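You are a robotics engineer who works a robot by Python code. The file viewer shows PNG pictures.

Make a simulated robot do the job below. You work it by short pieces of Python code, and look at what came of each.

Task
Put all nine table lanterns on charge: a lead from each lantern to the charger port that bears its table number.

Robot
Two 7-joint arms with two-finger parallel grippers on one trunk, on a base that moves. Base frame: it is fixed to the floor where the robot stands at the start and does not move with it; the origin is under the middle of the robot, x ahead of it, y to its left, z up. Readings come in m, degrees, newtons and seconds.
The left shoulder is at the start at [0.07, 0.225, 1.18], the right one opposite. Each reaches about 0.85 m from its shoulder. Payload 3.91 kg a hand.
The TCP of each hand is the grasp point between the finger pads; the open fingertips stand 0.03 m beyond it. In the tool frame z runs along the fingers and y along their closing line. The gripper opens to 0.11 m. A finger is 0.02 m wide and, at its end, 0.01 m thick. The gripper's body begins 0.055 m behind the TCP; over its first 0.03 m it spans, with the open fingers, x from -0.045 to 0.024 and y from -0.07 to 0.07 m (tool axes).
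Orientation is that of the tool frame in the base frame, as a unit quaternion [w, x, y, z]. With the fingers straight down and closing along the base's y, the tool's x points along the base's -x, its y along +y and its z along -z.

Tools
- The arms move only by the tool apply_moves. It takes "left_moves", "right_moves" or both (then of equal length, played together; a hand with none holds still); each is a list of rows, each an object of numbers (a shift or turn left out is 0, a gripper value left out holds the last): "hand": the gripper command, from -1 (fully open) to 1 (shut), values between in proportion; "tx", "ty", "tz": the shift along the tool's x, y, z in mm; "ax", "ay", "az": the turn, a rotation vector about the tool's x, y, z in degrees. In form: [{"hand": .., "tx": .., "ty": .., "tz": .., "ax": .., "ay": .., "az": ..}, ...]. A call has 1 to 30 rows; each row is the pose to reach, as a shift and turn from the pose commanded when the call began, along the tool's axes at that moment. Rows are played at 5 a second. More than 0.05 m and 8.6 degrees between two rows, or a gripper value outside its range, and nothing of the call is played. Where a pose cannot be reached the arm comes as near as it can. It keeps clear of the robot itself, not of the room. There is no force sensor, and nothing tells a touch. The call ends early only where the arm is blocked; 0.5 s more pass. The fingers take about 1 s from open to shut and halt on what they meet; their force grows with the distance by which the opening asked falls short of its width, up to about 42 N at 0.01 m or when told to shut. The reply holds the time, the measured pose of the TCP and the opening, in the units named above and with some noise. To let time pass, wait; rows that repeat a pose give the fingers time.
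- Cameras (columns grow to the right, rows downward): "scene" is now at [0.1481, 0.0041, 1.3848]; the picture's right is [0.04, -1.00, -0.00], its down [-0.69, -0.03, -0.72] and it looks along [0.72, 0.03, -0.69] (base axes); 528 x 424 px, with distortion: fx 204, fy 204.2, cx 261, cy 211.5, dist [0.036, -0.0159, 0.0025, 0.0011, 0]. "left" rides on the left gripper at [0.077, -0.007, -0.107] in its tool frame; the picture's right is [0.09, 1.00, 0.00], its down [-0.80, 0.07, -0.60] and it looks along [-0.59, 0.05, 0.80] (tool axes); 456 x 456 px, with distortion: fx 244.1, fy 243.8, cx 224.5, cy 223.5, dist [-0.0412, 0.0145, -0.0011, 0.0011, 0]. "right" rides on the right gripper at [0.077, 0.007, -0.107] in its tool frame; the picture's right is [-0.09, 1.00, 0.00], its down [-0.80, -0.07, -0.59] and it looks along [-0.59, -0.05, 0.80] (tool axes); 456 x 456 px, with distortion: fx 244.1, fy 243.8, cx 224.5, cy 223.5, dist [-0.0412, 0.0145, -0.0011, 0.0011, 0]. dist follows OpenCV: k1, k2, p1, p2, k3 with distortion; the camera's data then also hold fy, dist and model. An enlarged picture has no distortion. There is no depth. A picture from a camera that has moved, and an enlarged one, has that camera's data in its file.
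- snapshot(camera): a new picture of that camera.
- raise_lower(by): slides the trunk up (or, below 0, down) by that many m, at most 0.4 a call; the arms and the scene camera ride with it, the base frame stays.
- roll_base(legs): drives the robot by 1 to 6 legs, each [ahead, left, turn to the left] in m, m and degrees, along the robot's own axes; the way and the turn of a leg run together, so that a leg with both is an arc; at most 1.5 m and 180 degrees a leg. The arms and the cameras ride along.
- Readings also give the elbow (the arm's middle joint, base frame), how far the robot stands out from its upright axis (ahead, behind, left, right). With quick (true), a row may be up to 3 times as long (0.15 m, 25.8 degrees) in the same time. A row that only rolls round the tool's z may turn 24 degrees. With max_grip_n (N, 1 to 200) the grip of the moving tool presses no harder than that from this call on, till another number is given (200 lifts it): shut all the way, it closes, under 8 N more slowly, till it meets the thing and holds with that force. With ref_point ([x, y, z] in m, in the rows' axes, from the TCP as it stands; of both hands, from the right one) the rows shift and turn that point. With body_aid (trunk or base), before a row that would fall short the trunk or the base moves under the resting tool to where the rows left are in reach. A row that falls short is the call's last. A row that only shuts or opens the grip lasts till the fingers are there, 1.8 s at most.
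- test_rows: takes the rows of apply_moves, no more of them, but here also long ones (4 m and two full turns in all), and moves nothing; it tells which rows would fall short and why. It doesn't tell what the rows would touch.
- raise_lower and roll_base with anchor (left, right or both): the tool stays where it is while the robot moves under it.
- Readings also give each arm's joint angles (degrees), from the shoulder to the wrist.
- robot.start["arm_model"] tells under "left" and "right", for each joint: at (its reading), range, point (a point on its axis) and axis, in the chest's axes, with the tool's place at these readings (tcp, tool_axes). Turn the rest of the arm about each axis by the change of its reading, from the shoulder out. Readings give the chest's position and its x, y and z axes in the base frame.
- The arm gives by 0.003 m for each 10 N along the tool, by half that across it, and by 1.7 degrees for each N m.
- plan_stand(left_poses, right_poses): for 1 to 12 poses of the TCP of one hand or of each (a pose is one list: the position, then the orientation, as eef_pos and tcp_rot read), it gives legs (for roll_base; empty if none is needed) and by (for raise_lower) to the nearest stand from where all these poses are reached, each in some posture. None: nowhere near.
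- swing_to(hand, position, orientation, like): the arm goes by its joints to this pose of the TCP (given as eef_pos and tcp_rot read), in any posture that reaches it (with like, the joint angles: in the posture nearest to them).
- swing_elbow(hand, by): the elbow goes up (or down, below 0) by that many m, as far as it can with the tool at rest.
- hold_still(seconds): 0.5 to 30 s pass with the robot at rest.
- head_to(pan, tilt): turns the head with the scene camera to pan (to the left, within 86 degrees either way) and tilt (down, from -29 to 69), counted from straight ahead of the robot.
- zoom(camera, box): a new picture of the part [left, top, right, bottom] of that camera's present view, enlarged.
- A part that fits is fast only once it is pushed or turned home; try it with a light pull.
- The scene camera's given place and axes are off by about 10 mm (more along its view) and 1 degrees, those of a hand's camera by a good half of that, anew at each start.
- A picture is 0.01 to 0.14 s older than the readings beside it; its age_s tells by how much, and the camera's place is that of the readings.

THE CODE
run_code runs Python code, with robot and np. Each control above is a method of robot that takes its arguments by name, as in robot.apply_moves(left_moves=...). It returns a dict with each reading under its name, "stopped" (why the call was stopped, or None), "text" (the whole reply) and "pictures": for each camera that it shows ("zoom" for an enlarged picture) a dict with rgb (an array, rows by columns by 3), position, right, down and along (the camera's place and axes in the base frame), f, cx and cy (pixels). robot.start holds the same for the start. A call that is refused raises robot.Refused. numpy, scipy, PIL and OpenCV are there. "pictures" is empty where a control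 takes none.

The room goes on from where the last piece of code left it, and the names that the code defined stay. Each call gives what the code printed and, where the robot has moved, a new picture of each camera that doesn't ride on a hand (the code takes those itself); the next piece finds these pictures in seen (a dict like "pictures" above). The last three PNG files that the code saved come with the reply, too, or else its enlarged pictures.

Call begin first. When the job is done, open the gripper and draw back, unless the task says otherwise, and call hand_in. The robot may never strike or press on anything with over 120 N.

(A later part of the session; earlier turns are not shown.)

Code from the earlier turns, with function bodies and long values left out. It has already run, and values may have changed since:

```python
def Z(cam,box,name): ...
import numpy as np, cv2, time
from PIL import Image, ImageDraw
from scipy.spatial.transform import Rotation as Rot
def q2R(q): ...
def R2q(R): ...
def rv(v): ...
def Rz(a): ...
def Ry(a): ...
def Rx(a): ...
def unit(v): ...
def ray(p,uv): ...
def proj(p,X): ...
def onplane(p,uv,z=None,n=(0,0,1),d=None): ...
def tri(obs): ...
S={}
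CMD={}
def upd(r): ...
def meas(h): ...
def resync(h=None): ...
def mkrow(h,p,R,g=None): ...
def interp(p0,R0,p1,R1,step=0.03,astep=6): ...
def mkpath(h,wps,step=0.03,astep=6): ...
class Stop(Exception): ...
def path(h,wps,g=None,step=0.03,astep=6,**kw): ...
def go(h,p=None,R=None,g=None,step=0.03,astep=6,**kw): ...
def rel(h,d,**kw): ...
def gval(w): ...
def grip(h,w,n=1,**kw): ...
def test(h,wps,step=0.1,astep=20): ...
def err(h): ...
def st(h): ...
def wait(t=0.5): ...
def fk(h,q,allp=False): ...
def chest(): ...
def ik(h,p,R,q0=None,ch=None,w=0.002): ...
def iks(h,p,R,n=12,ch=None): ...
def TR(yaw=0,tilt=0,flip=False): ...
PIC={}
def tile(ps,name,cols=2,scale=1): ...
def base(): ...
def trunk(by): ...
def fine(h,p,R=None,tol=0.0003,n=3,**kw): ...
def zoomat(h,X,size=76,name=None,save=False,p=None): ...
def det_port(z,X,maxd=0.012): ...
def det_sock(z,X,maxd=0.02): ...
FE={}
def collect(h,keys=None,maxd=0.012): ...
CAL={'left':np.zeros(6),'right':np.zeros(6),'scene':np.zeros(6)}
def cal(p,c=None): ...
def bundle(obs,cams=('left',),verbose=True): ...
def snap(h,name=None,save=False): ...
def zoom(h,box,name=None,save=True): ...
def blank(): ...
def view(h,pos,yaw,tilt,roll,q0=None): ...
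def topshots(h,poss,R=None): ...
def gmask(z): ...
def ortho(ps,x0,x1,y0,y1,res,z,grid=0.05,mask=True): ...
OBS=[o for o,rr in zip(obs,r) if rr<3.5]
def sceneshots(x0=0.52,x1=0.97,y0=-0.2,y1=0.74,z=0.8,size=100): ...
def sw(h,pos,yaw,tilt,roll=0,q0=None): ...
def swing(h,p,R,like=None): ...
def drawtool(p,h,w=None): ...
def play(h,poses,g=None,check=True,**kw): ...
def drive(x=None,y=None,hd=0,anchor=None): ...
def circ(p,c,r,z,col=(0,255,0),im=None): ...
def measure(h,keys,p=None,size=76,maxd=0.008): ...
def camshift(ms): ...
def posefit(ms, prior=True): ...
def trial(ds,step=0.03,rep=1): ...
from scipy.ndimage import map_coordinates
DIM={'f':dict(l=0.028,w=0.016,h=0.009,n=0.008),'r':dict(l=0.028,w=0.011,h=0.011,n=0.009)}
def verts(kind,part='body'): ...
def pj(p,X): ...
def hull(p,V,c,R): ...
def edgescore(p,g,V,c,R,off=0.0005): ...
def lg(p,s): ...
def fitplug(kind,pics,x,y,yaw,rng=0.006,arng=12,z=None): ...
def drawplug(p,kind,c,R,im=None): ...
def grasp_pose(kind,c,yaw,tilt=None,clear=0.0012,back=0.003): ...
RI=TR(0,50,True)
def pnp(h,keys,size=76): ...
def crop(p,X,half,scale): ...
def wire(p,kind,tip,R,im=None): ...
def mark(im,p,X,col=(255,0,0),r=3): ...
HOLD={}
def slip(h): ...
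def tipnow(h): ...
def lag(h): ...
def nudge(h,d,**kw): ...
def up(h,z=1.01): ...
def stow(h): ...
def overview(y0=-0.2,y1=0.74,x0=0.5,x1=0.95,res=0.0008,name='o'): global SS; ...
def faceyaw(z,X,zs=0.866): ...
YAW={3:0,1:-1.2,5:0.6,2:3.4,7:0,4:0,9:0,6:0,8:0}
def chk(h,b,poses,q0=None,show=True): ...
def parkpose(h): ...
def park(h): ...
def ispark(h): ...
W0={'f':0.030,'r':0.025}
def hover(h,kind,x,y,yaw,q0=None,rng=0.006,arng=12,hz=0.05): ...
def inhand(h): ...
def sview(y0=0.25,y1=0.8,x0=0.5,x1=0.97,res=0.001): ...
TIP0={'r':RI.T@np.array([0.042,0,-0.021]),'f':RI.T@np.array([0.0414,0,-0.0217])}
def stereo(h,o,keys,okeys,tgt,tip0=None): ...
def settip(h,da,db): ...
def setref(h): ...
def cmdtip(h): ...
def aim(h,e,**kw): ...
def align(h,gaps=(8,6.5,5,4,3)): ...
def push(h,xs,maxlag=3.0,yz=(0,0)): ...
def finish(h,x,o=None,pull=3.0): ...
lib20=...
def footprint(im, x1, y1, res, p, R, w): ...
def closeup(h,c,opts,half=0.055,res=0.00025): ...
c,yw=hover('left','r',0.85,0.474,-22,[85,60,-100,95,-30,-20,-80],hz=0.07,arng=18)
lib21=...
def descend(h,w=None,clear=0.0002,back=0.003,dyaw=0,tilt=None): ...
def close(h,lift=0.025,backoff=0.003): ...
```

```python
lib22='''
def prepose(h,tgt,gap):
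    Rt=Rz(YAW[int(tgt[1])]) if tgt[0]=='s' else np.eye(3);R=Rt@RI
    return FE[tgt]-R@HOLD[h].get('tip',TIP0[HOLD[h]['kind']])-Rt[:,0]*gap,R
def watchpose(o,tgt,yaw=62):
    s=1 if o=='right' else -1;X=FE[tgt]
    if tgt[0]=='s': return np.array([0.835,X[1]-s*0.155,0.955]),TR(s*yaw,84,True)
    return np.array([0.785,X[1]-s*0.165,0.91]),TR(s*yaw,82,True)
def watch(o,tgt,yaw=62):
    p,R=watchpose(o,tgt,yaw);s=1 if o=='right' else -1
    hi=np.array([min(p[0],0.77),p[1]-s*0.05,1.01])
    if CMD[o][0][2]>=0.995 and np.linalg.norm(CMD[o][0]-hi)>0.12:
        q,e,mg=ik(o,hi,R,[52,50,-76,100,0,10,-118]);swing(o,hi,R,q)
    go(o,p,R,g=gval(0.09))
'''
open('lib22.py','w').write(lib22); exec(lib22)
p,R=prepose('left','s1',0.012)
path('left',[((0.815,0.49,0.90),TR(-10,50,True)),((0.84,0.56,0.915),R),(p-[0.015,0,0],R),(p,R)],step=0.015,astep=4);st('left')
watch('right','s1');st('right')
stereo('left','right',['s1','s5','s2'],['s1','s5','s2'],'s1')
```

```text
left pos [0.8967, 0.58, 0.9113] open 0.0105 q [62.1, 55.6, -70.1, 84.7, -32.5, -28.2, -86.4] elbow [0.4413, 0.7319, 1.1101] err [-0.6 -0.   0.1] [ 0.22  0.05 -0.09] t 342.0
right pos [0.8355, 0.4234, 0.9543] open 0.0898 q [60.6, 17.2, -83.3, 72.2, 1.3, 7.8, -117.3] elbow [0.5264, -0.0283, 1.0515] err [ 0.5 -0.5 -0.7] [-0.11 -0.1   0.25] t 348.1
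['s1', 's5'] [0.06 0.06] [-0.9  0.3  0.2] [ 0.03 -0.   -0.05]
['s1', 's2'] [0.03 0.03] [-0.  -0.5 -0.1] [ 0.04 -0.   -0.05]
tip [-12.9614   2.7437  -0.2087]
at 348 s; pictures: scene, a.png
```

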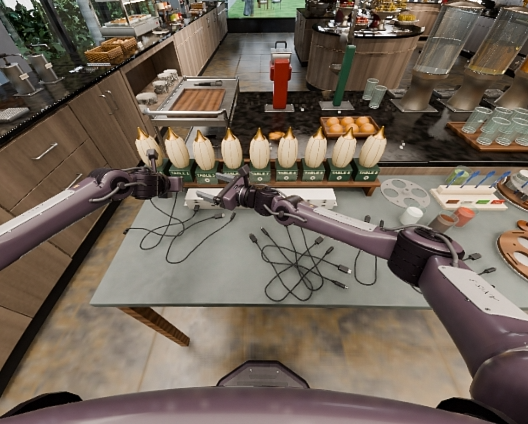

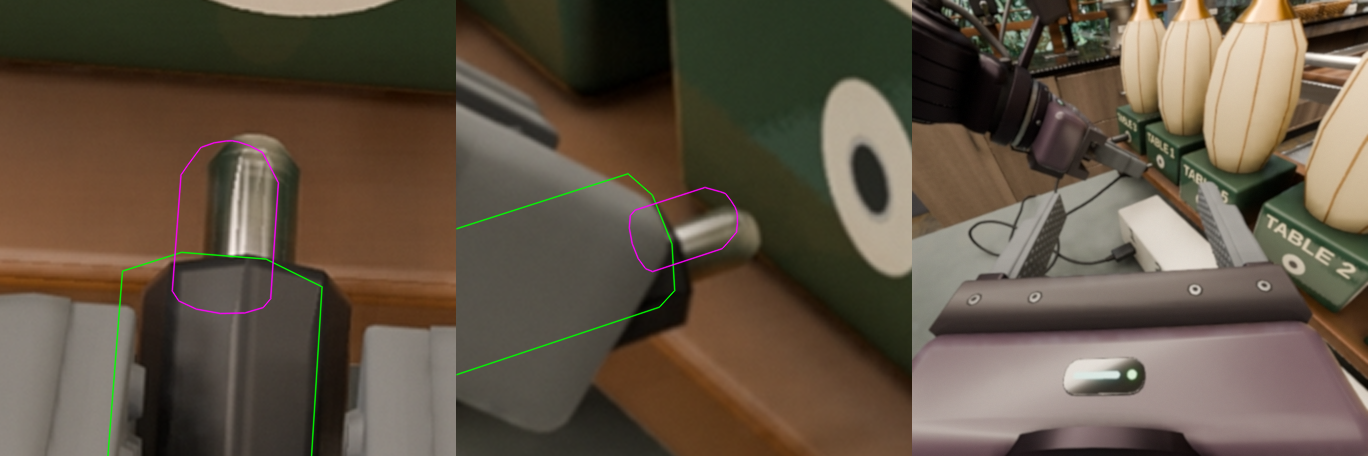

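```python
lib23='''
def look(h,o,s=0.75):
    X=FE[HOLD[h]['tgt']];tile([inhand(h),zoomat(o,X,60)],'a',2,s)
def enter(h,keys2):
    H=HOLD[h];setref(h);align(h);H['keys']=keys2
    e,l=push(h,[-1.5,0,1.5,3,4.5],maxlag=3.4)
    return e[0]>2.0
def seat(h,x0=6,x1=19,maxlag=5.8):
    return push(h,np.arange(x0,x1,1.5),maxlag=maxlag)
'''
open('lib23.py','w').write(lib23); exec(lib23)
settip('left',(25,-7),(22,21))
if enter('left',['s5']): seat('left')
look('left','right')
```

```text
res [0.03, 0.03] tip in hand [ 43.4084  -1.3831 -22.8729] rel [-11.5899   1.3354  -2.0901] zg 0.8298
 align [[-7.9, -2.0, -0.7], [-6.8, -0.0, -0.1], [-5.9, -2.2, 1.0], [-3.7, -0.8, 0.4], [-3.4, -0.7, 0.0]] lag0 [ 1.3 -0.6  0.3] ['s5']
 push -1.5:(-1.6 -0.5 -0.8) 0.0:(0.1 0.7 -1.2) 1.5:(0.6 -1.4 0.1) 3.0:(0.2 -0.9 -0.2) 4.5:(2.4 -1.3 -1.5)
 push 6.0:(2.7 -0.9 -1.8) 7.5:(5.0 0.8 0.1) 9.0:(4.6 -1.3 -1.2) 10.5:(8.5 -0.3 -0.5) 12.0:(9.0 -0.3 -0.5) 13.5:(10.1 -2.6 0.7) 15.0:(9.7 -1.0 0.2) 16.5:(9.9 -1.0 0.2)
at 357 s; pictures: scene, a.png
```

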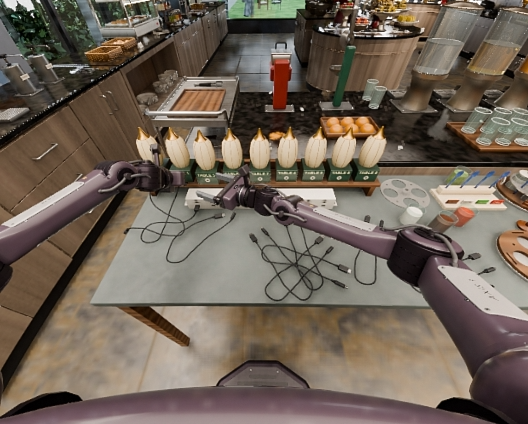

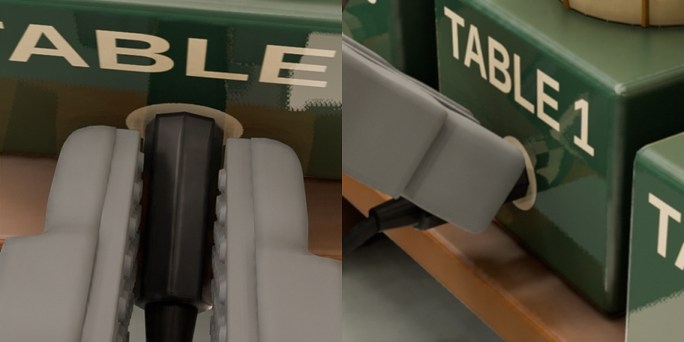

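```python
finish('left',9.8,'right')
overview(y0=0.25,y1=0.8,x1=0.93,x0=0.55,res=0.0007)
```

```text
push 11.8:(11.2 0.6 -0.2) 8.8:(10.0 -0.6 0.2) 6.8:(11.3 0.5 -0.1)
 push 9.8:(11.2 0.7 -0.1) 13.3:(10.9 -0.1 -0.0) 10.5:(11.0 0.3 -0.2)
at 373 s; pictures: scene, a.png, o.png
```

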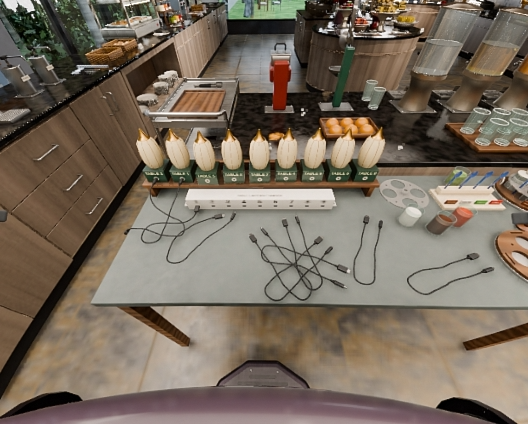

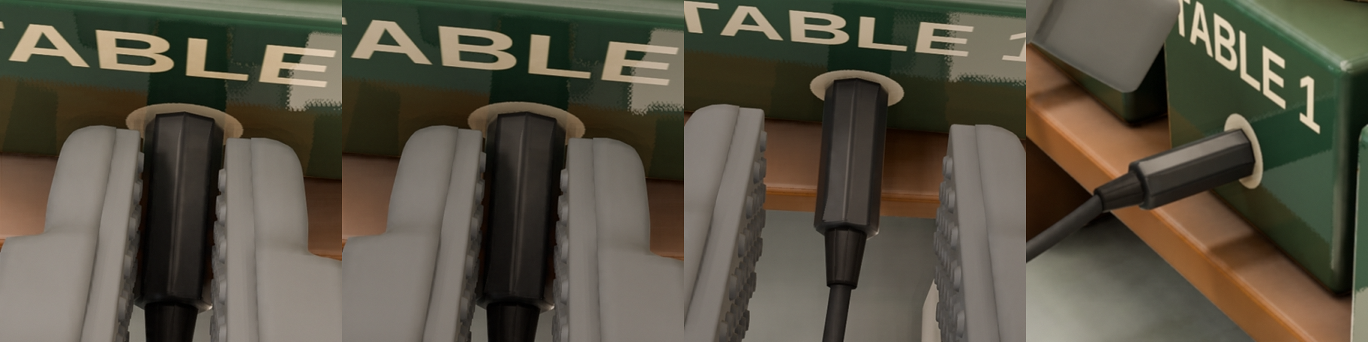

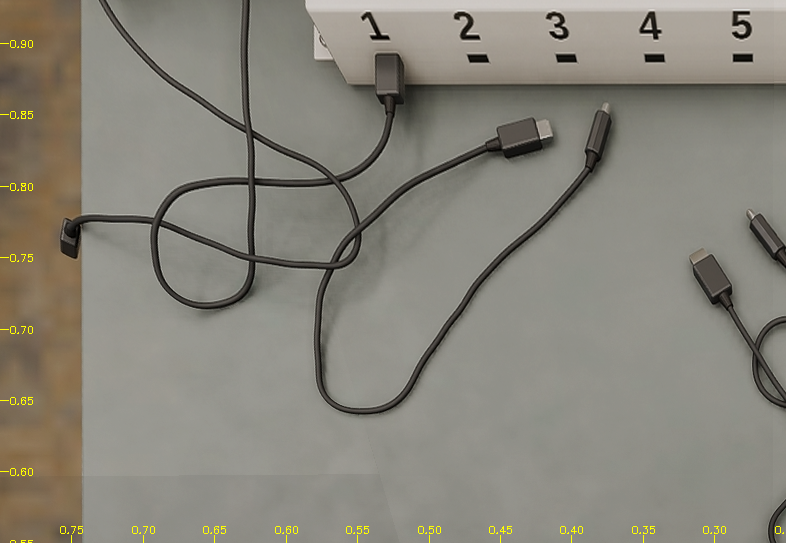

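```python
DONE={'p1','s3','s1'}
c,yw=hover('left','f',0.834,0.436,-60,[70,70,-90,95,-20,0,-100],hz=0.075,arng=24)
closeup('left',c,[('f',yw+25,50,0.003,0.036)])
tile([HOLD['left']['ims'][0],np.array(Image.open('a.png'))],'a')
```

```text
fit [0.8342 0.4373 0.8062] -74.7 0.36 q [71.8, 54.5, -84.6, 82.8, -36.8, 18.2, -119.6]
at 378 s; pictures: scene, a.png
```

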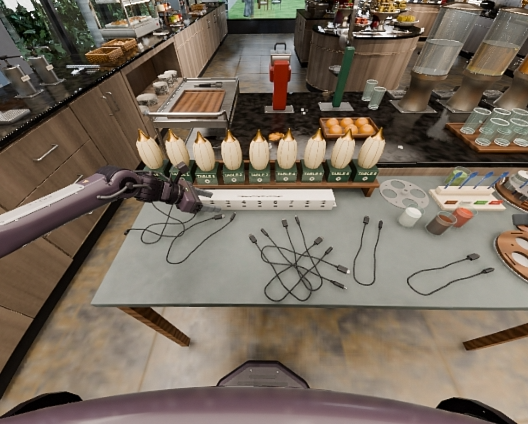

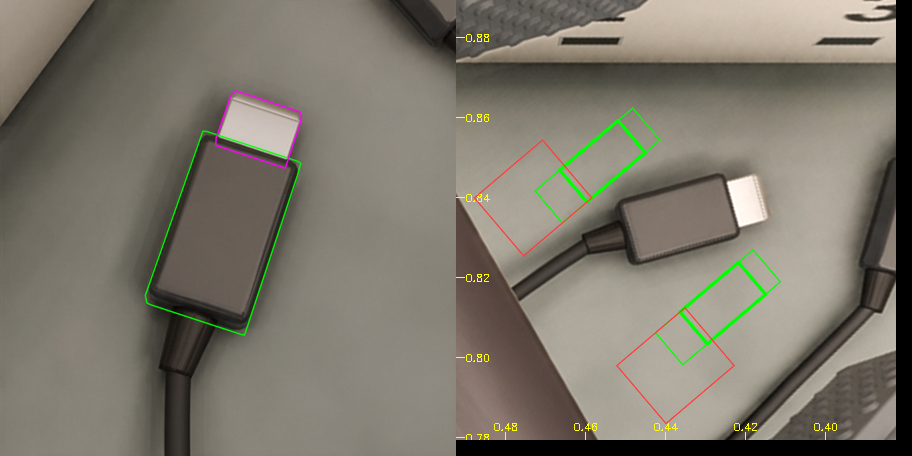

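```python
lib24='''
ZAX={'f':0.8068,'r':0.8072}
def autotip(h):
    H=HOLD[h];kind=H['kind'];d=DIM[kind];z=inhand(h);P,R=meas(h);F=R@RI.T
    za=ZAX[kind]-H['zg'];res=0.0001
    g=cv2.GaussianBlur(z['rgb'].astype(np.float32).mean(2),(0,0),1.0)
    def samp(xs,ys,zz):
        X=P+np.stack(np.broadcast_arrays(xs[:,None],ys[None,:],zz),-1)@F.T;u=pj(z,X)
        return map_coordinates(g,[u[...,1],u[...,0]],order=1,mode='nearest')
    xs=np.arange(0.025,0.041,res);ys=np.arange(-0.002,0.0012,res)
    pr=np.log(samp(xs,ys,za+d['h']/2-0.0003).mean(1)+10);e=pr[6:]-pr[:-6];xf=xs[3:-3][e.argmax()]
    ys=np.arange(-0.011,0.0101,res);hw=0.0059 if kind=='f' else 0.0025
    pr=samp(np.arange(xf+0.003,xf+0.006,res),ys,za+(0.0022 if kind=='f' else 0)).mean(0);gr=np.abs(np.gradient(cv2.GaussianBlur(pr[None],(0,0),1.5)[0]))
    cs=np.arange(-0.003,0.002,res/2);sc=[np.sqrt(np.interp(c-hw,ys,gr))+np.sqrt(np.interp(c+hw,ys,gr)) for c in cs];yc=cs[np.argmax(sc)]
    t=np.array([xf+(0.0086 if kind=='f' else 0.0088),yc,za]);H['tip']=RI.T@t
    print('tip in hand',(t*1000).round(1))
    H['ims'].append(wire(z,kind,P+F@t,F))
def target(h,tgt,keys):
    HOLD[h].update(tgt=tgt,keys=keys,Rt=Rz(YAW[int(tgt[1])]) if tgt[0]=='s' else np.eye(3))
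'''
open('lib24.py','w').write(lib24); exec(lib24)
descend('left',0.036,dyaw=22)
grip('left',0.0);grip('left',0.021)
close('left',0.025);autotip('left')
tile(HOLD['left']['ims'][1:],'a',3,0.75)
```

```text
down [0.8226, 0.4525, 0.8285] [ 0.1  0.2 -0.4]
held 0.0156 0.0156 zg 0.8293
tip in hand [ 47.3  -0.6 -22.5]
at 386 s; pictures: scene, a.png
```

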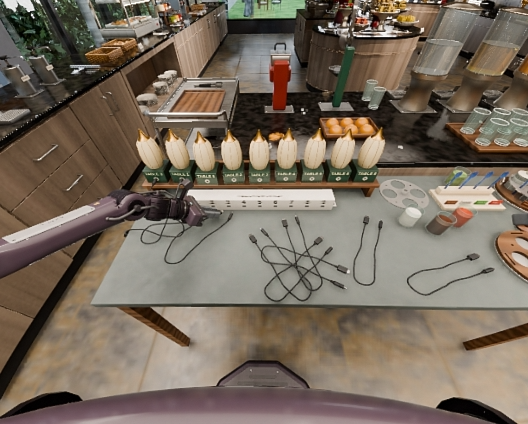

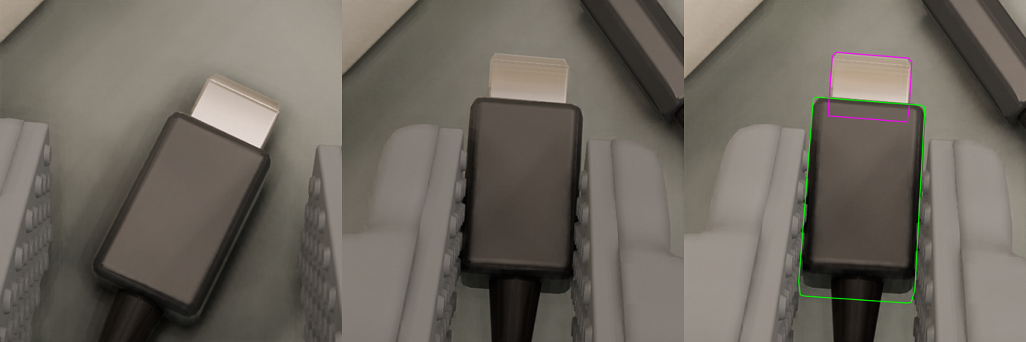

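```python
p,R=prepose('left','p2',0.012)
path('left',[(p+[-0.02,0,0.008],R),(p,R)],step=0.012,astep=4);st('left')
a=sview(0.3,0.8,0.55,0.93)
watch('right','p2')
stereo('left','right',['p2','p3','p4'],['p2','p3','p4'],'p2',HOLD['left']['tip'])
Image.fromarray(a).save('o.png')
```

```text
left pos [0.8133, 0.4595, 0.8446] open 0.0156 q [54.4, 50.9, -80.0, 99.6, -18.1, -48.2, -82.8] elbow [0.4404, 0.7158, 1.0822] err [-0.2 -0.4 -0.2] [ 0.15 -0.05 -0.06] t 389.7
['p2', 'p3', 'p4'] [0.02 0.04 0.05] [-1.6  0.1  0.2] [-0.02  0.01  0.03]
['p2', 'p3', 'p4'] [0.04 0.01 0.05] [0.6 1.3 0.9] [-0.02 -0.01  0.04]
tip [-14.6686  -0.1914  -0.3439]
at 395 s; pictures: scene, a.png, o.png
```

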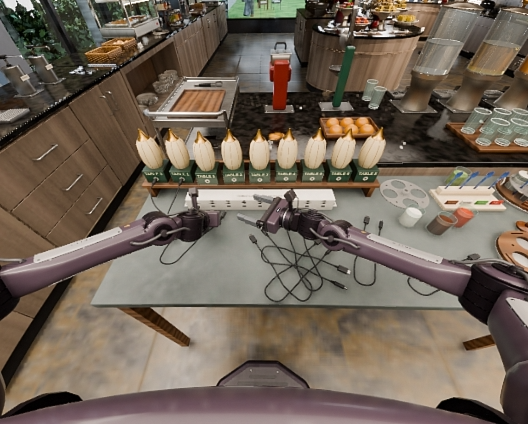

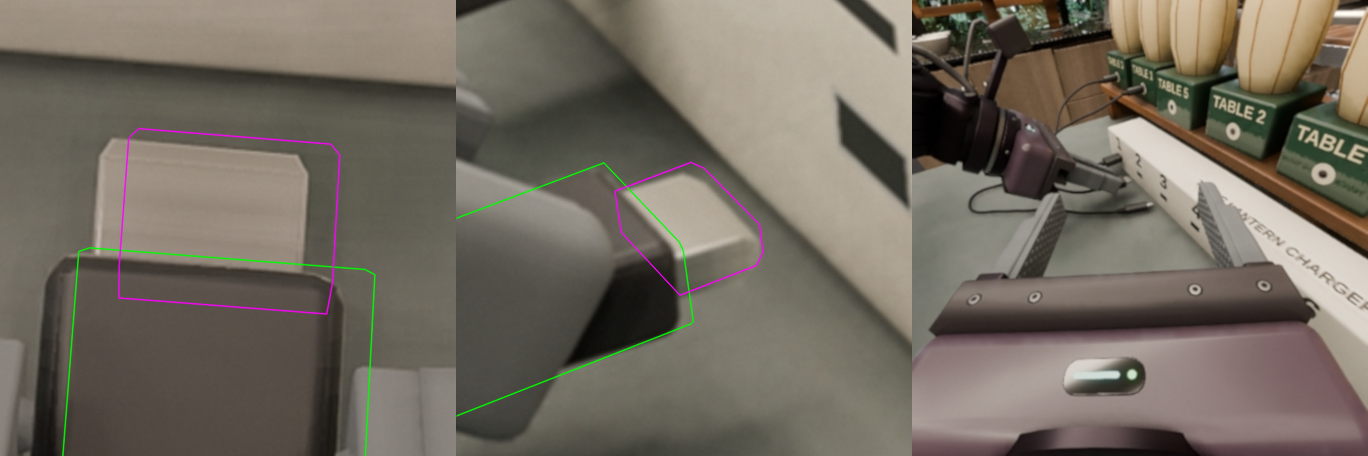

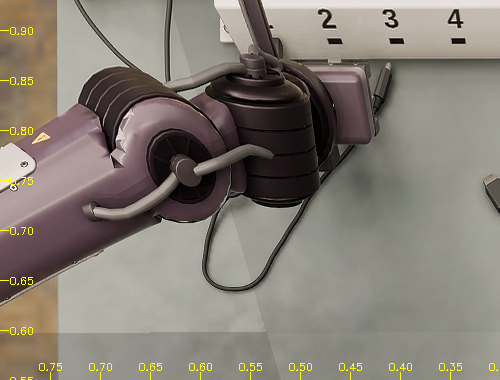

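```python
for h in('left','right'):
    D=[];seen_=set()
    for o in OBS:
        if o[0]!=h: continue
        z=dict(o[2],**o[2].get('raw',{}));P,R=z['tcp'];k=tuple(P)
        if k in seen_: continue
        seen_.add(k);M=np.stack([z['right'],z['down'],z['along']],1)
        D.append(np.r_[R.T@(z['position']-P)*1000,np.degrees(Rot.from_matrix(R.T@M).as_rotvec())])
    D=np.array(D);print(h,D.mean(0),D.std(0))
for i in range(3):
    z=snap('left');z=dict(z,**z['raw']);P,R=meas('left');print(R.T@(z['position']-P)*1000,z['position'],P);wait()
blank()
```

```text
left [  77.4745   -6.7039 -107.4139  -29.4368  -26.9847   81.8329] [0.795  0.7948 1.1176 0.0814 0.1017 0.0754]
right [  77.1966    6.7747 -107.524   -27.5946  -30.179    91.4726] [0.8883 0.8055 0.7723 0.0709 0.0916 0.0571]
[  78.0749   -7.5    -105.8213] [0.7815 0.4671 0.972 ] [0.8125 0.4596 0.8442]
[  78.1515   -7.5    -105.8855] [0.7818 0.4674 0.9718] [0.8128 0.4599 0.8439]
[  78.0749   -7.5    -105.8213] [0.7818 0.4673 0.9718] [0.8128 0.4598 0.844 ]
at 396 s; pictures: scene, blank.png
```

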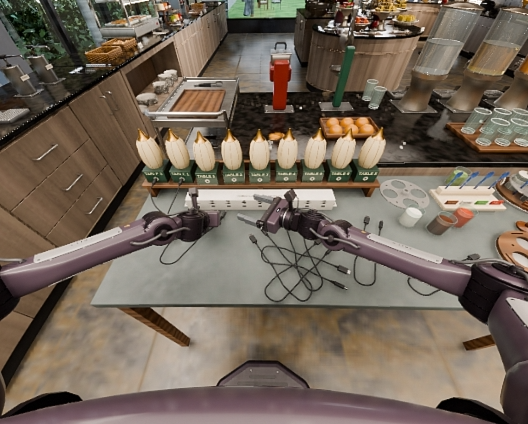

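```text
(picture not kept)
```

```python
lib25='''
MNT={'left':(np.array([0.0773,-0.0068,-0.1074]),rv([-29.4368,-26.9847,81.8329])),'right':(np.array([0.0773,0.0068,-0.1074]),rv([-27.5946,-30.179,91.4726]))}
def camtcp(z):
    """TCP pose that belongs to this (possibly corrected) picture"""
    h=z['cam'];t,Rm=MNT[h];c=CAL[h]
    t2=t+Rm@c[:3];R2=Rm@Rot.from_rotvec(c[3:]).as_matrix()
    M=np.stack([z['right'],z['down'],z['along']],1);R=M@R2.T
    return z['position']-R@t2,R
def pnp(h,keys,size=76):
    ms=measure(h,keys,size=size)
    if len(ms)<1:
        z=snap(h);P,R=camtcp(z);P=(P+meas(h)[0])/2
        return dict(fix=lambda p:p,P=P,R=R,x=np.zeros(6),keys=[],res=[])
    x=posefit(ms);Rc=Rot.from_rotvec(x[3:]).as_matrix()
    def fix(p):
        q=dict(p);q['position']=p['position']+x[:3]
        for k in('right','down','along'): q[k]=Rc@p[k]
        return q
    P,R=camtcp(fix(ms[0][1]))
    res=[np.linalg.norm(np.cross(ray(fix(z),uv),FE[k]-fix(z)['position']))*1000 for k,z,uv in ms]
    return dict(fix=fix,P=P,R=R,x=x,keys=[m[0] for m in ms],res=np.round(res,2))
def setref(h):
    H=HOLD[h];H['ref']=inhand(h);P,R=camtcp(H['ref'])
    u=proj(H['ref'],P+R@(H['tip']-RI.T@np.array([0.0365,0,-0.003])));H['tmpl']=tuple(np.clip(u,50,405).astype(int))
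def close(h,lift=0.025,backoff=0.003):
    H=HOLD[h];w=grip(h,0);H['zg']=CMD[h][0][2]
    path(h,[(CMD[h][0]+[-backoff,0,0.004],None),(CMD[h][0]+[-backoff*2,0,lift],None)],step=0.008);H['ims'].append(inhand(h)['rgb']);print('held',w,S[h+'_opening'],'zg',round(H['zg'],4))
'''
open('lib25.py','w').write(lib25); exec(lib25)
exec(lib24.replace("z=inhand(h);P,R=meas(h)","z=inhand(h);P,R=camtcp(z)"))
exec(lib21.split('def close')[0].replace("    if e[2]>0.8: rel(h,(0,0,-0.001))\n",""))
HOLD['left']['zg']=0.8289
autotip('left')
stereo('left','right',['p2','p3','p4'],['p2','p3','p4'],'p2',HOLD['left']['tip'])
```

```text
tip in hand [ 45.1   0.3 -22.1]
['p2', 'p3', 'p4'] [0.03 0.03 0.04] [-1.7  0.1  0.2] [-0.02  0.01  0.03]
['p2', 'p3', 'p4'] [0.03 0.02 0.05] [0.5 1.1 1.1] [-0.01 -0.01  0.04]
tip [-15.0675   1.5806  -0.6262]
at 396 s; pictures: a.png
```

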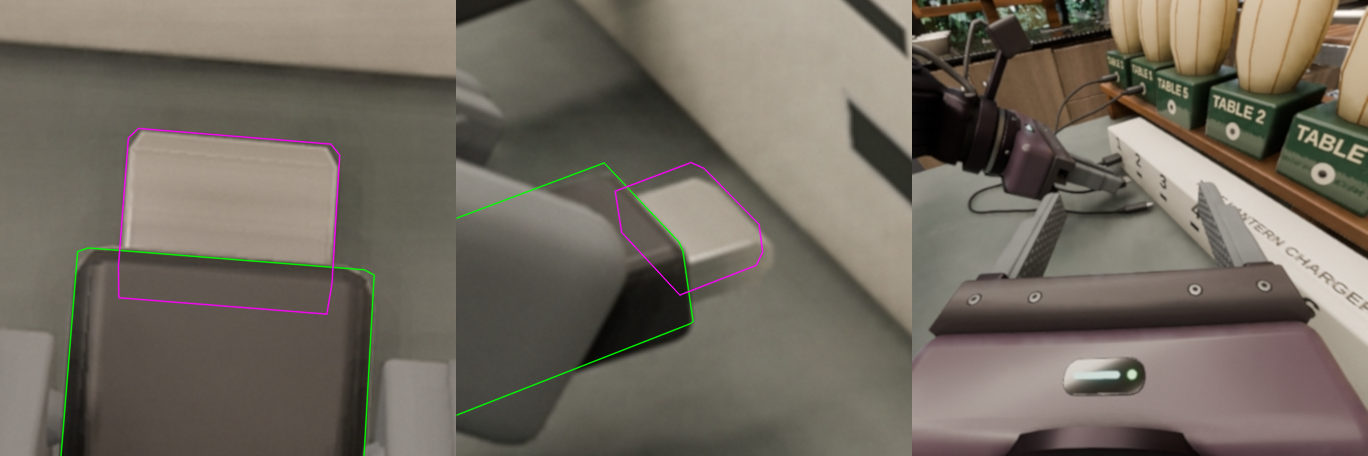

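```python
settip('left',(0,0),(9,9))
if enter('left',['p3','p4']): seat('left')
look('left','right')
```

```text
res [0.07, 0.07] tip in hand [ 45.807    0.2913 -23.4127] rel [-14.3605   1.5722  -1.9389] zg 0.8289
 align [[-7.3, -0.6, -0.3], [-6.8, -0.0, -0.0], [-5.5, 0.3, -0.0], [-4.2, 0.6, 0.0], [-3.1, -0.1, -0.3]] lag0 [ 0.8 -0.6  1.2] ['p2', 'p3', 'p4']
 push -1.5:(-1.8 -0.7 0.7) 0.0:(-0.1 -1.3 0.6) 1.5:(0.5 -0.9 0.6) 3.0:(1.3 -0.7 0.8) 4.5:(2.2 -0.5 0.7)
 push 6.0:(2.6 -0.3 0.8) 7.5:(3.6 -0.3 0.6) 9.0:(4.1 -0.3 0.7) 10.5:(4.8 -0.3 0.6) 12.0:(7.4 -0.3 0.6) 13.5:(7.9 -0.3 0.3) 15.0:(8.7 -0.3 0.2)
at 406 s; pictures: scene, a.png
```

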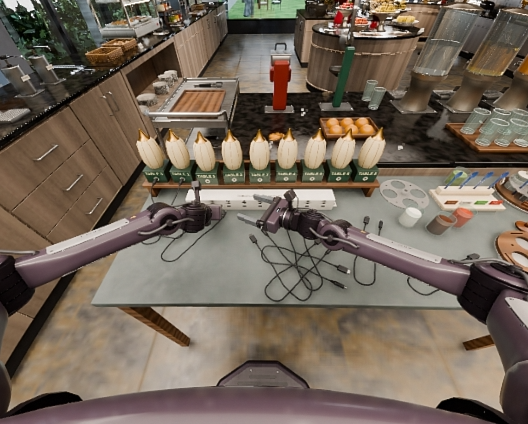

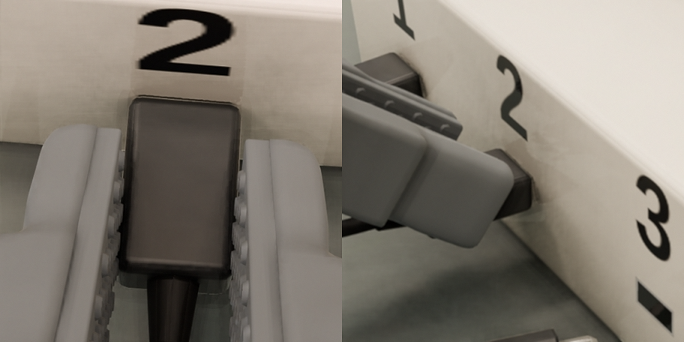

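```python
lib26='''
def seat(h,x0=6,x1=30,maxlag=8.5,full=7.3):
    H=HOLD[h];prev=-9;out=[]
    for x in np.arange(x0,x1,1.5):
        aim(h,[x,0,0]);t,e=tipnow(h);l=lag(h)-H['lag0'];s=slip(h)
        out.append('%.1f:(%.1f %.1f %.1f)%s'%(x,*e,'' if np.abs(s[0]).max()<0.25 and s[1]>0.85 else ' SLIP%s'%(s,)))
        if l[0]>maxlag or (e[0]>full and l[0]>6.3 and e[0]-prev<0.35): break
        prev=e[0]
    print(' seat',' '.join(out));H['depth']=e[0]
    return e[0]
'''
open('lib26.py','w').write(lib26); exec(lib26)
d=seat('left',16.5)
finish('left',d,'right');DONE.add('p2')
overview(y0=0.25,y1=0.8,x1=0.93,x0=0.55,res=0.0007)
```

```text
seat 16.5:(8.7 -0.3 0.5) 18.0:(8.8 -0.3 0.3)
 push 10.8:(8.8 -0.3 0.4) 7.8:(8.7 -0.3 0.2) 5.8:(8.7 -0.3 0.3)
 push 8.8:(8.7 -0.3 0.4) 12.3:(8.7 -0.3 0.3) 9.5:(8.7 -0.3 0.3)
at 422 s; pictures: scene, a.png, o.png
```

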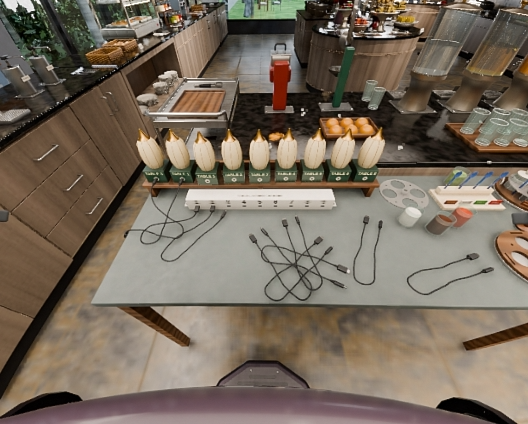

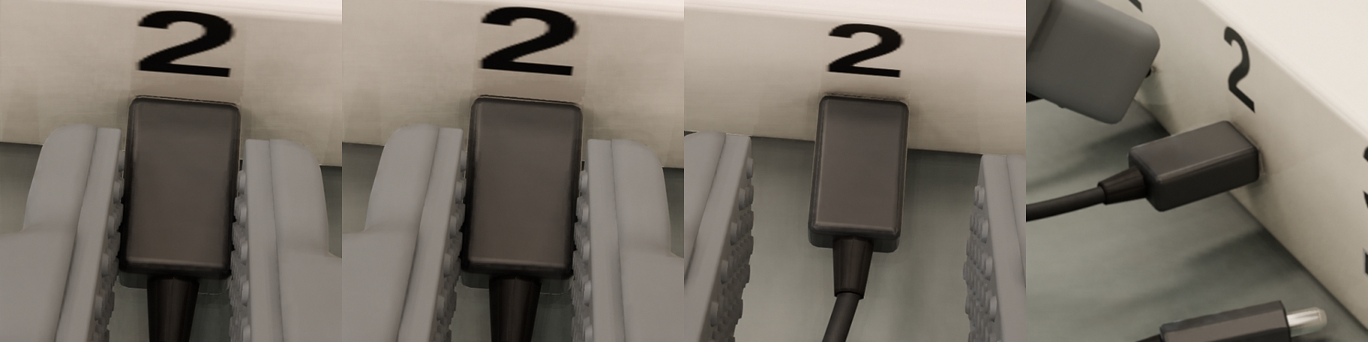

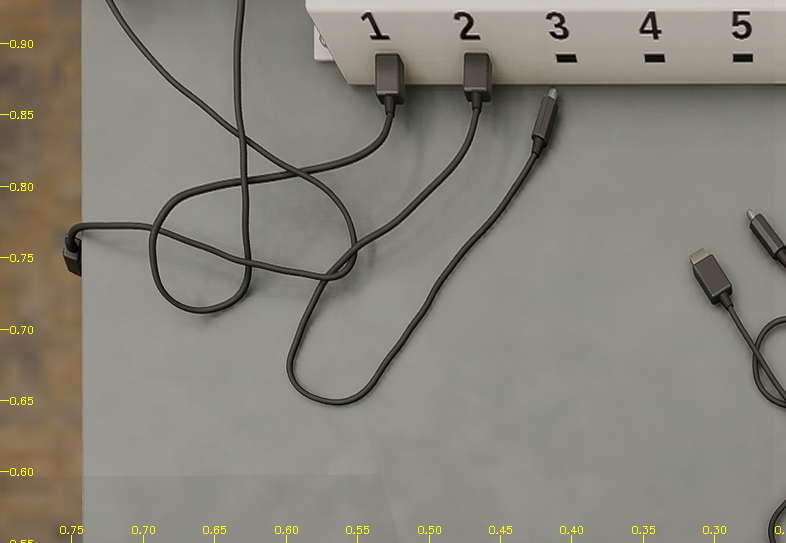

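```python
c,yw=hover('left','r',0.848,0.419,-12,[85,60,-100,95,-30,-20,-80],hz=0.06,arng=12)
closeup('left',c,[('r',yw+7,50,0.003,0.021)])
tile([HOLD['left']['ims'][0],np.array(Image.open('a.png'))],'a',2,0.75)
```

```text
fit [0.8435 0.419  0.8073] -16.3 0.43 q [65.1, 50.1, -83.8, 100.0, -26.9, -38.2, -81.1]
at 427 s; pictures: scene, a.png
```

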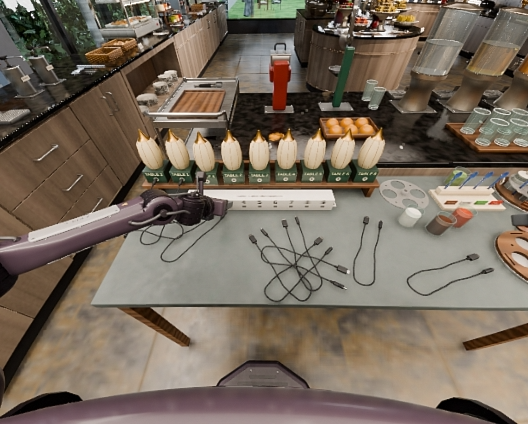

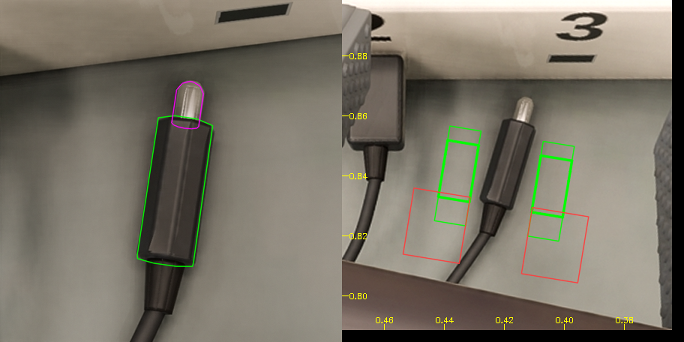

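```python
descend('left',0.021,dyaw=7);close('left',0.03);autotip('left')
im=HOLD['left']['ims'][-1]
p,R=prepose('left','s2',0.012)
path('left',[((0.82,0.41,0.905),R),(p-[0.02,0,0],R),(p,R)],step=0.015,astep=4);st('left')
watch('right','s2')
stereo('left','right',['s5','s2','s7'],['s5','s2','s7'],'s2',HOLD['left']['tip'])
```

```text
down [0.8253, 0.421, 0.8281] [ 1.  -0.8 -0.8]
held 0.0104 0.0104 zg 0.8289
tip in hand [ 43.6   0.9 -21.7]
left pos [0.8936, 0.3744, 0.9123] open 0.0104 q [66.9, 30.0, -76.7, 82.0, -38.8, -52.4, -68.9] elbow [0.5222, 0.6265, 1.0985] err [ 0.9 -0.7  0.4] [ 0.04 -0.05  0.03] t 435.4
['s5', 's2', 's7'] [0.08 0.04 0.04] [-0.6  0.  -0.5] [-0.04  0.    0.11]
['s5', 's2'] [0.08 0.08] [-0.3 -0.9  0.8] [ 0.07  0.   -0.05]
tip [-12.9513  -0.2304  -0.5106]
at 440 s; pictures: scene, a.png
```

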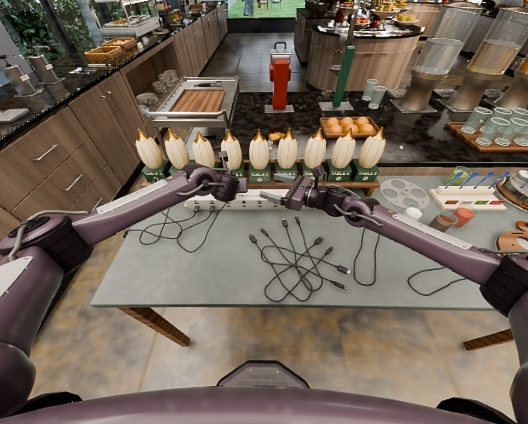

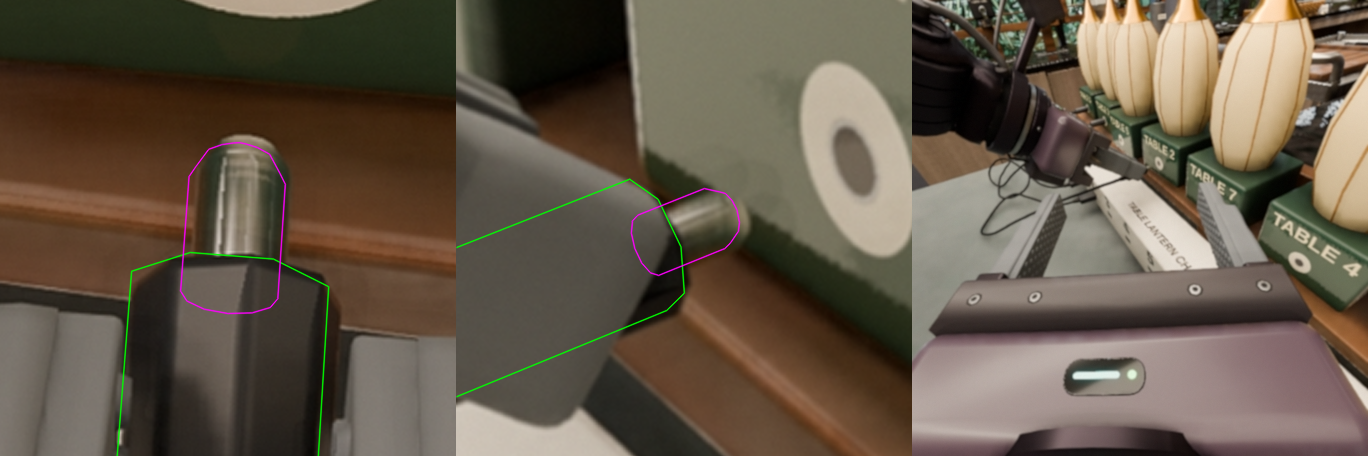

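```python
settip('left',(3,-6),(10,0))
if enter('left',['s5','s7']): d=seat('left',full=11)
look('left','right')
```

```text
res [0.18, 0.18] tip in hand [ 44.3267   0.7024 -22.046 ] rel [-12.2131  -0.3837  -0.8103] zg 0.8289440727217859
 align [[-7.5, -0.2, -0.2], [-6.3, 0.6, -1.4], [-5.3, 0.1, -0.3], [-4.1, -0.4, -0.2], [-3.9, -0.2, -0.3]] lag0 [ 0.9 -0.6  1.2] ['s5', 's7']
 push -1.5:(-1.3 0.5 -0.6) 0.0:(-0.3 0.2 -0.3) 1.5:(0.4 0.2 -0.3) 3.0:(1.7 0.3 -0.3) 4.5:(2.6 0.2 -0.3)
 seat 6.0:(3.6 0.2 -0.3) 7.5:(4.2 0.1 -0.4) 9.0:(5.1 0.3 -0.4) 10.5:(6.8 0.2 -0.3) 12.0:(9.3 0.2 -0.3) 13.5:(9.8 0.2 -0.3) 15.0:(11.1 0.2 -0.3) 16.5:(13.1 0.0 -0.5) 18.0:(13.1 0.1 -0.6) 19.5:(13.1 0.1 -0.6)
at 449 s; pictures: scene, a.png
```

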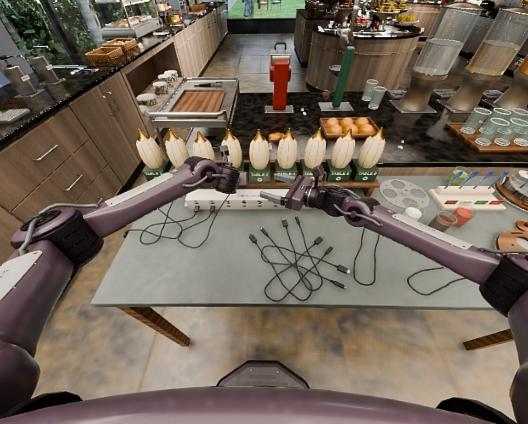

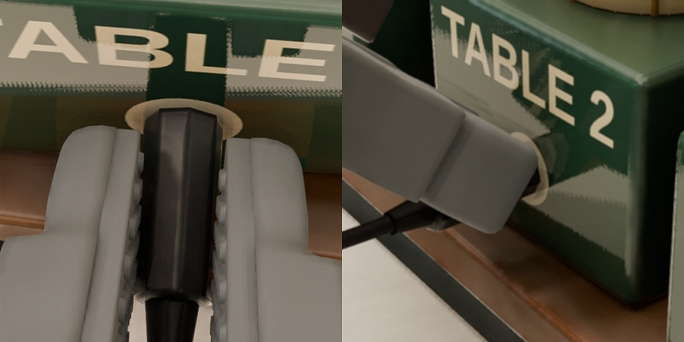

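```python
finish('left',d,'right');DONE.add('s2')
stow('left');stow('right');print(drive(0.2,0.5))
overview(y0=0.25,y1=0.8,x1=0.93,x0=0.55,res=0.0007)
```

```text
push 15.1:(13.1 0.2 -0.5) 12.1:(13.1 0.2 -0.5) 10.1:(13.0 0.1 -0.4)
 push 13.1:(13.0 0.2 -0.5) 16.6:(13.1 0.2 -0.5) 13.8:(13.1 0.1 -0.5)
[0.1992 0.5024 0.4   ]
at 469 s; pictures: scene, a.png, o.png
```

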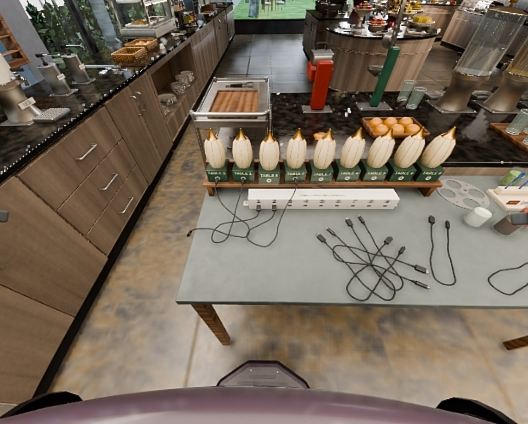

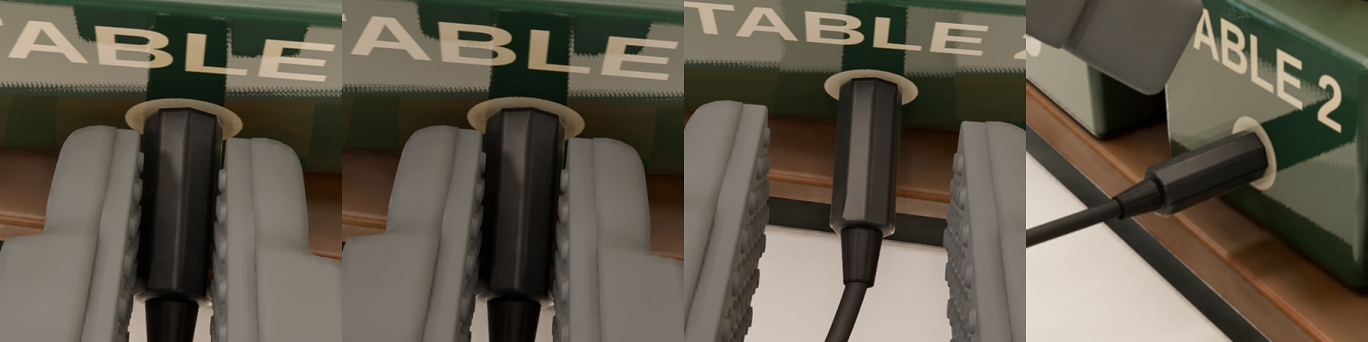

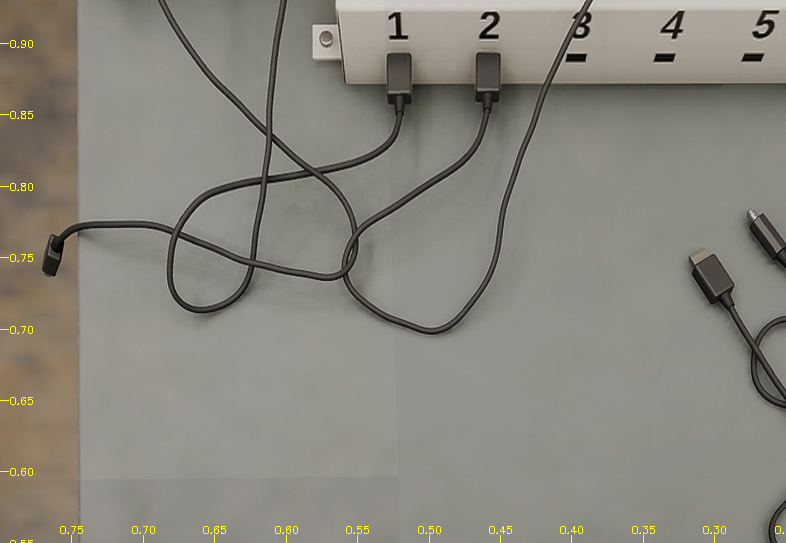

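```python
lib27='''
def cable_hover(h,x,y,yaw,tilt=25,q0=None,w=0.02,hz=0.06):
    p,R=grasp_pose('r',(x,y,0),yaw,tilt,0.0004,0.0)
    if CMD[h][0][2]>=0.995:
        hi=p.copy();hi[2]=1.0;hi[0]=min(hi[0],0.80)
        q,e,mg=ik(h,hi,R,q0 or [90,50,-95,96,-43,10,-100])
        if e>0.002: raise Stop('no ik')
        swing(h,hi,R,q)
    go(h,p+[0,0,hz],R,g=gval(0.09));print(S[h+'_joint angles'])
    z=zoomat(h,(x,y,0.806),190);half=0.065;res=0.0003
    o=ortho([z],x-half,x+half,y-half,y+half,res,0.807,grid=0.02,mask=False)
    tile([footprint(o,x+half,y+half,res,p,R,w)],'a',1)
    return p,R
'''
open('lib27.py','w').write(lib27); exec(lib27)
print(drive(0.2,0.62))
pc,Rc=cable_hover('right',0.755,0.648,68)
```

```text
[ 0.1976  0.619  -0.2   ]
[94.4, 20.2, -108.4, 84.5, -48.3, 6.6, -91.2]
at 478 s; pictures: scene, a.png
```

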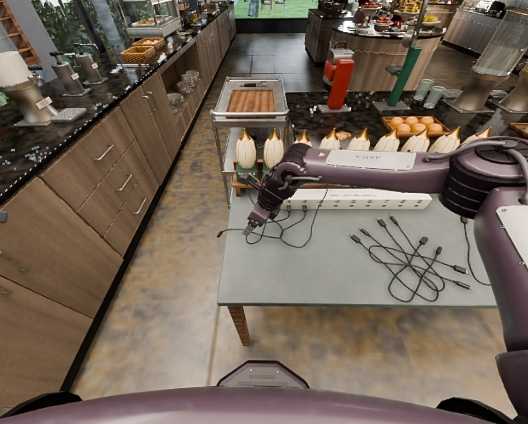

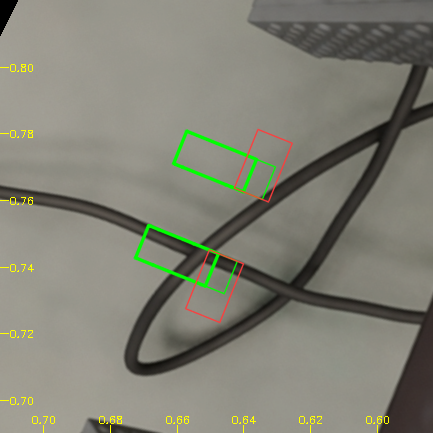

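```python
PIC['A1']=zoomat('right',(0.755,0.68,0.81),230)
go('right',(0.72,0.60,1.0))
sw('left',(0.62,0.92,1.0),-50,80,q0=[47,65,-75,115,3,10,-115])
go('left',(0.66,0.88,0.88),TR(-55,80,True),g=-1);st('left')
PIC['A2']=zoomat('left',(0.76,0.70,0.81),190)
tile([PIC['A1'],PIC['A2']],'a',2,1.3)
```

```text
left pos [0.6612, 0.8809, 0.8798] open 0.1098 q [10.1, 82.1, -56.0, 104.3, 16.4, 35.6, -120.9] elbow [0.2912, 1.1383, 1.1426] err [ 1.2  0.9 -0.2] [0.07 0.1  0.16] t 484.4
at 484 s; pictures: scene, a.png
```

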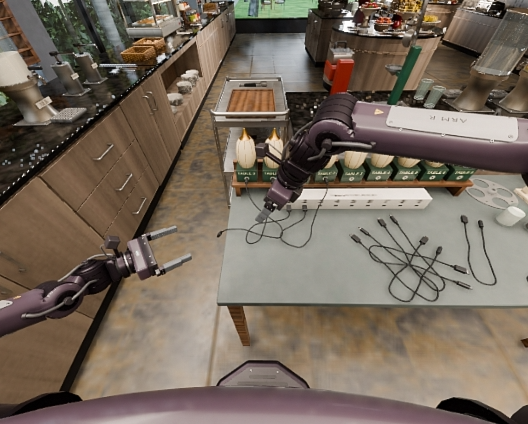

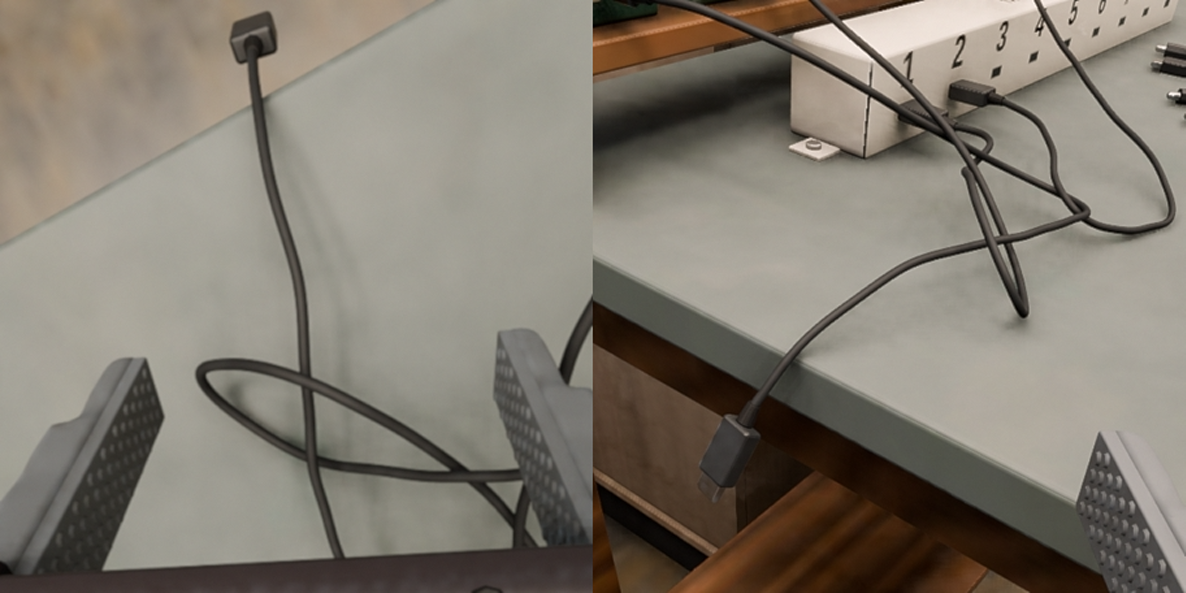

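```python
def curve3d(p1,pts1,p2,pts2):
    pts2=np.array(pts2,float);t=np.linspace(0,len(pts2)-1,400);d2=np.stack([np.interp(t,range(len(pts2)),pts2[:,i]) for i in(0,1)],1);V2=ray(p2,d2);out=[]
    for u in pts1:
        v=ray(p1,u);n=np.cross(v,V2);n/=np.linalg.norm(n,axis=1,keepdims=True);i=np.abs(n@(p2['position']-p1['position'])).argmin()
        X,r=tri([(p1,u),(p2,d2[i])]);out.append(X);print(u,X,r)
    return np.array(out)
C3=curve3d(PIC['A1'],np.array([(340,555),(325,510),(312,460),(304,375),(297,270),(262,130),(252,48)])/1.3,PIC['A2'],np.array([(154,417),(190,368),(230,322),(320,262),(400,241),(470,226),(492,215),(494,208)])/1.3)
C4=curve3d(PIC['A1'],np.array([(205,372),(304,378),(400,428),(460,470)])/1.3,PIC['A2'],np.array([(431,315),(405,260),(373,175),(396,150)])/1.3)
C4=curve3d(PIC['A1'],np.array([(250,425),(312,460),(400,474),(460,476),(515,474)])/1.3,PIC['A2'],np.array([(433,305),(412,240),(385,175),(350,120),(225,5)])/1.3)
blank()
```

```text
[261.5385 426.9231] [0.7281 0.5912 0.8198] [0.04, 0.04]
[250.     392.3077] [0.7314 0.6097 0.822 ] [0.09, 0.09]
[240.     353.8462] [0.7358 0.6285 0.8241] [0.04, 0.04]
[233.8462 288.4615] [0.7465 0.656  0.8243] [0.15, 0.15]
[228.4615 207.6923] [0.7599 0.688  0.8221] [0.06, 0.06]
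[201.5385 100.    ] [0.7693 0.7347 0.8111] [0.02, 0.02]
[193.8462  36.9231] [0.7782 0.7709 0.7803] [0.01, 0.01]
[157.6923 286.1538] [0.7157 0.6719 0.8205] [0.01, 0.01]
[233.8462 290.7692] [0.7491 0.6564 0.8448] [0.0, 0.0]
[307.6923 329.2308] [0.7687 0.6292 0.8426] [0.02, 0.02]
[353.8462 361.5385] [0.7802 0.6052 0.8309] [0.02, 0.02]
[192.3077 326.9231] [0.7169 0.6472 0.8032] [0.27, 0.27]
[240.     353.8462] [0.7306 0.6234 0.7965] [0.01, 0.01]
[307.6923 364.6154] [0.7612 0.6106 0.8237] [0.03, 0.03]
[353.8462 366.1538] [0.7793 0.6056 0.838 ] [0.04, 0.04]
[396.1538 364.6154] [0.7944 0.6016 0.8466] [0.04, 0.04]
at 484 s; pictures: blank.png
```

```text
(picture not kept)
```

```python
Rc=TR(80,25,True);G=np.array([0.727,0.583,0.819]);pc=G-Rc[:,2]*0.021
go('right',pc+[0,0,0.07],Rc,g=gval(0.024));go('right',pc,step=0.012)
a=inhand('right');b=zoomat('left',(0.75,0.65,0.81),190)
print(grip('right',0,max_grip_n=15))
go('right',pc+[-0.015,-0.05,0.004],step=0.008);c=zoomat('left',(0.75,0.65,0.81),190)
tile([a,b,c],'a',3)
```

```text
0.0033
at 491 s; pictures: scene, a.png
```

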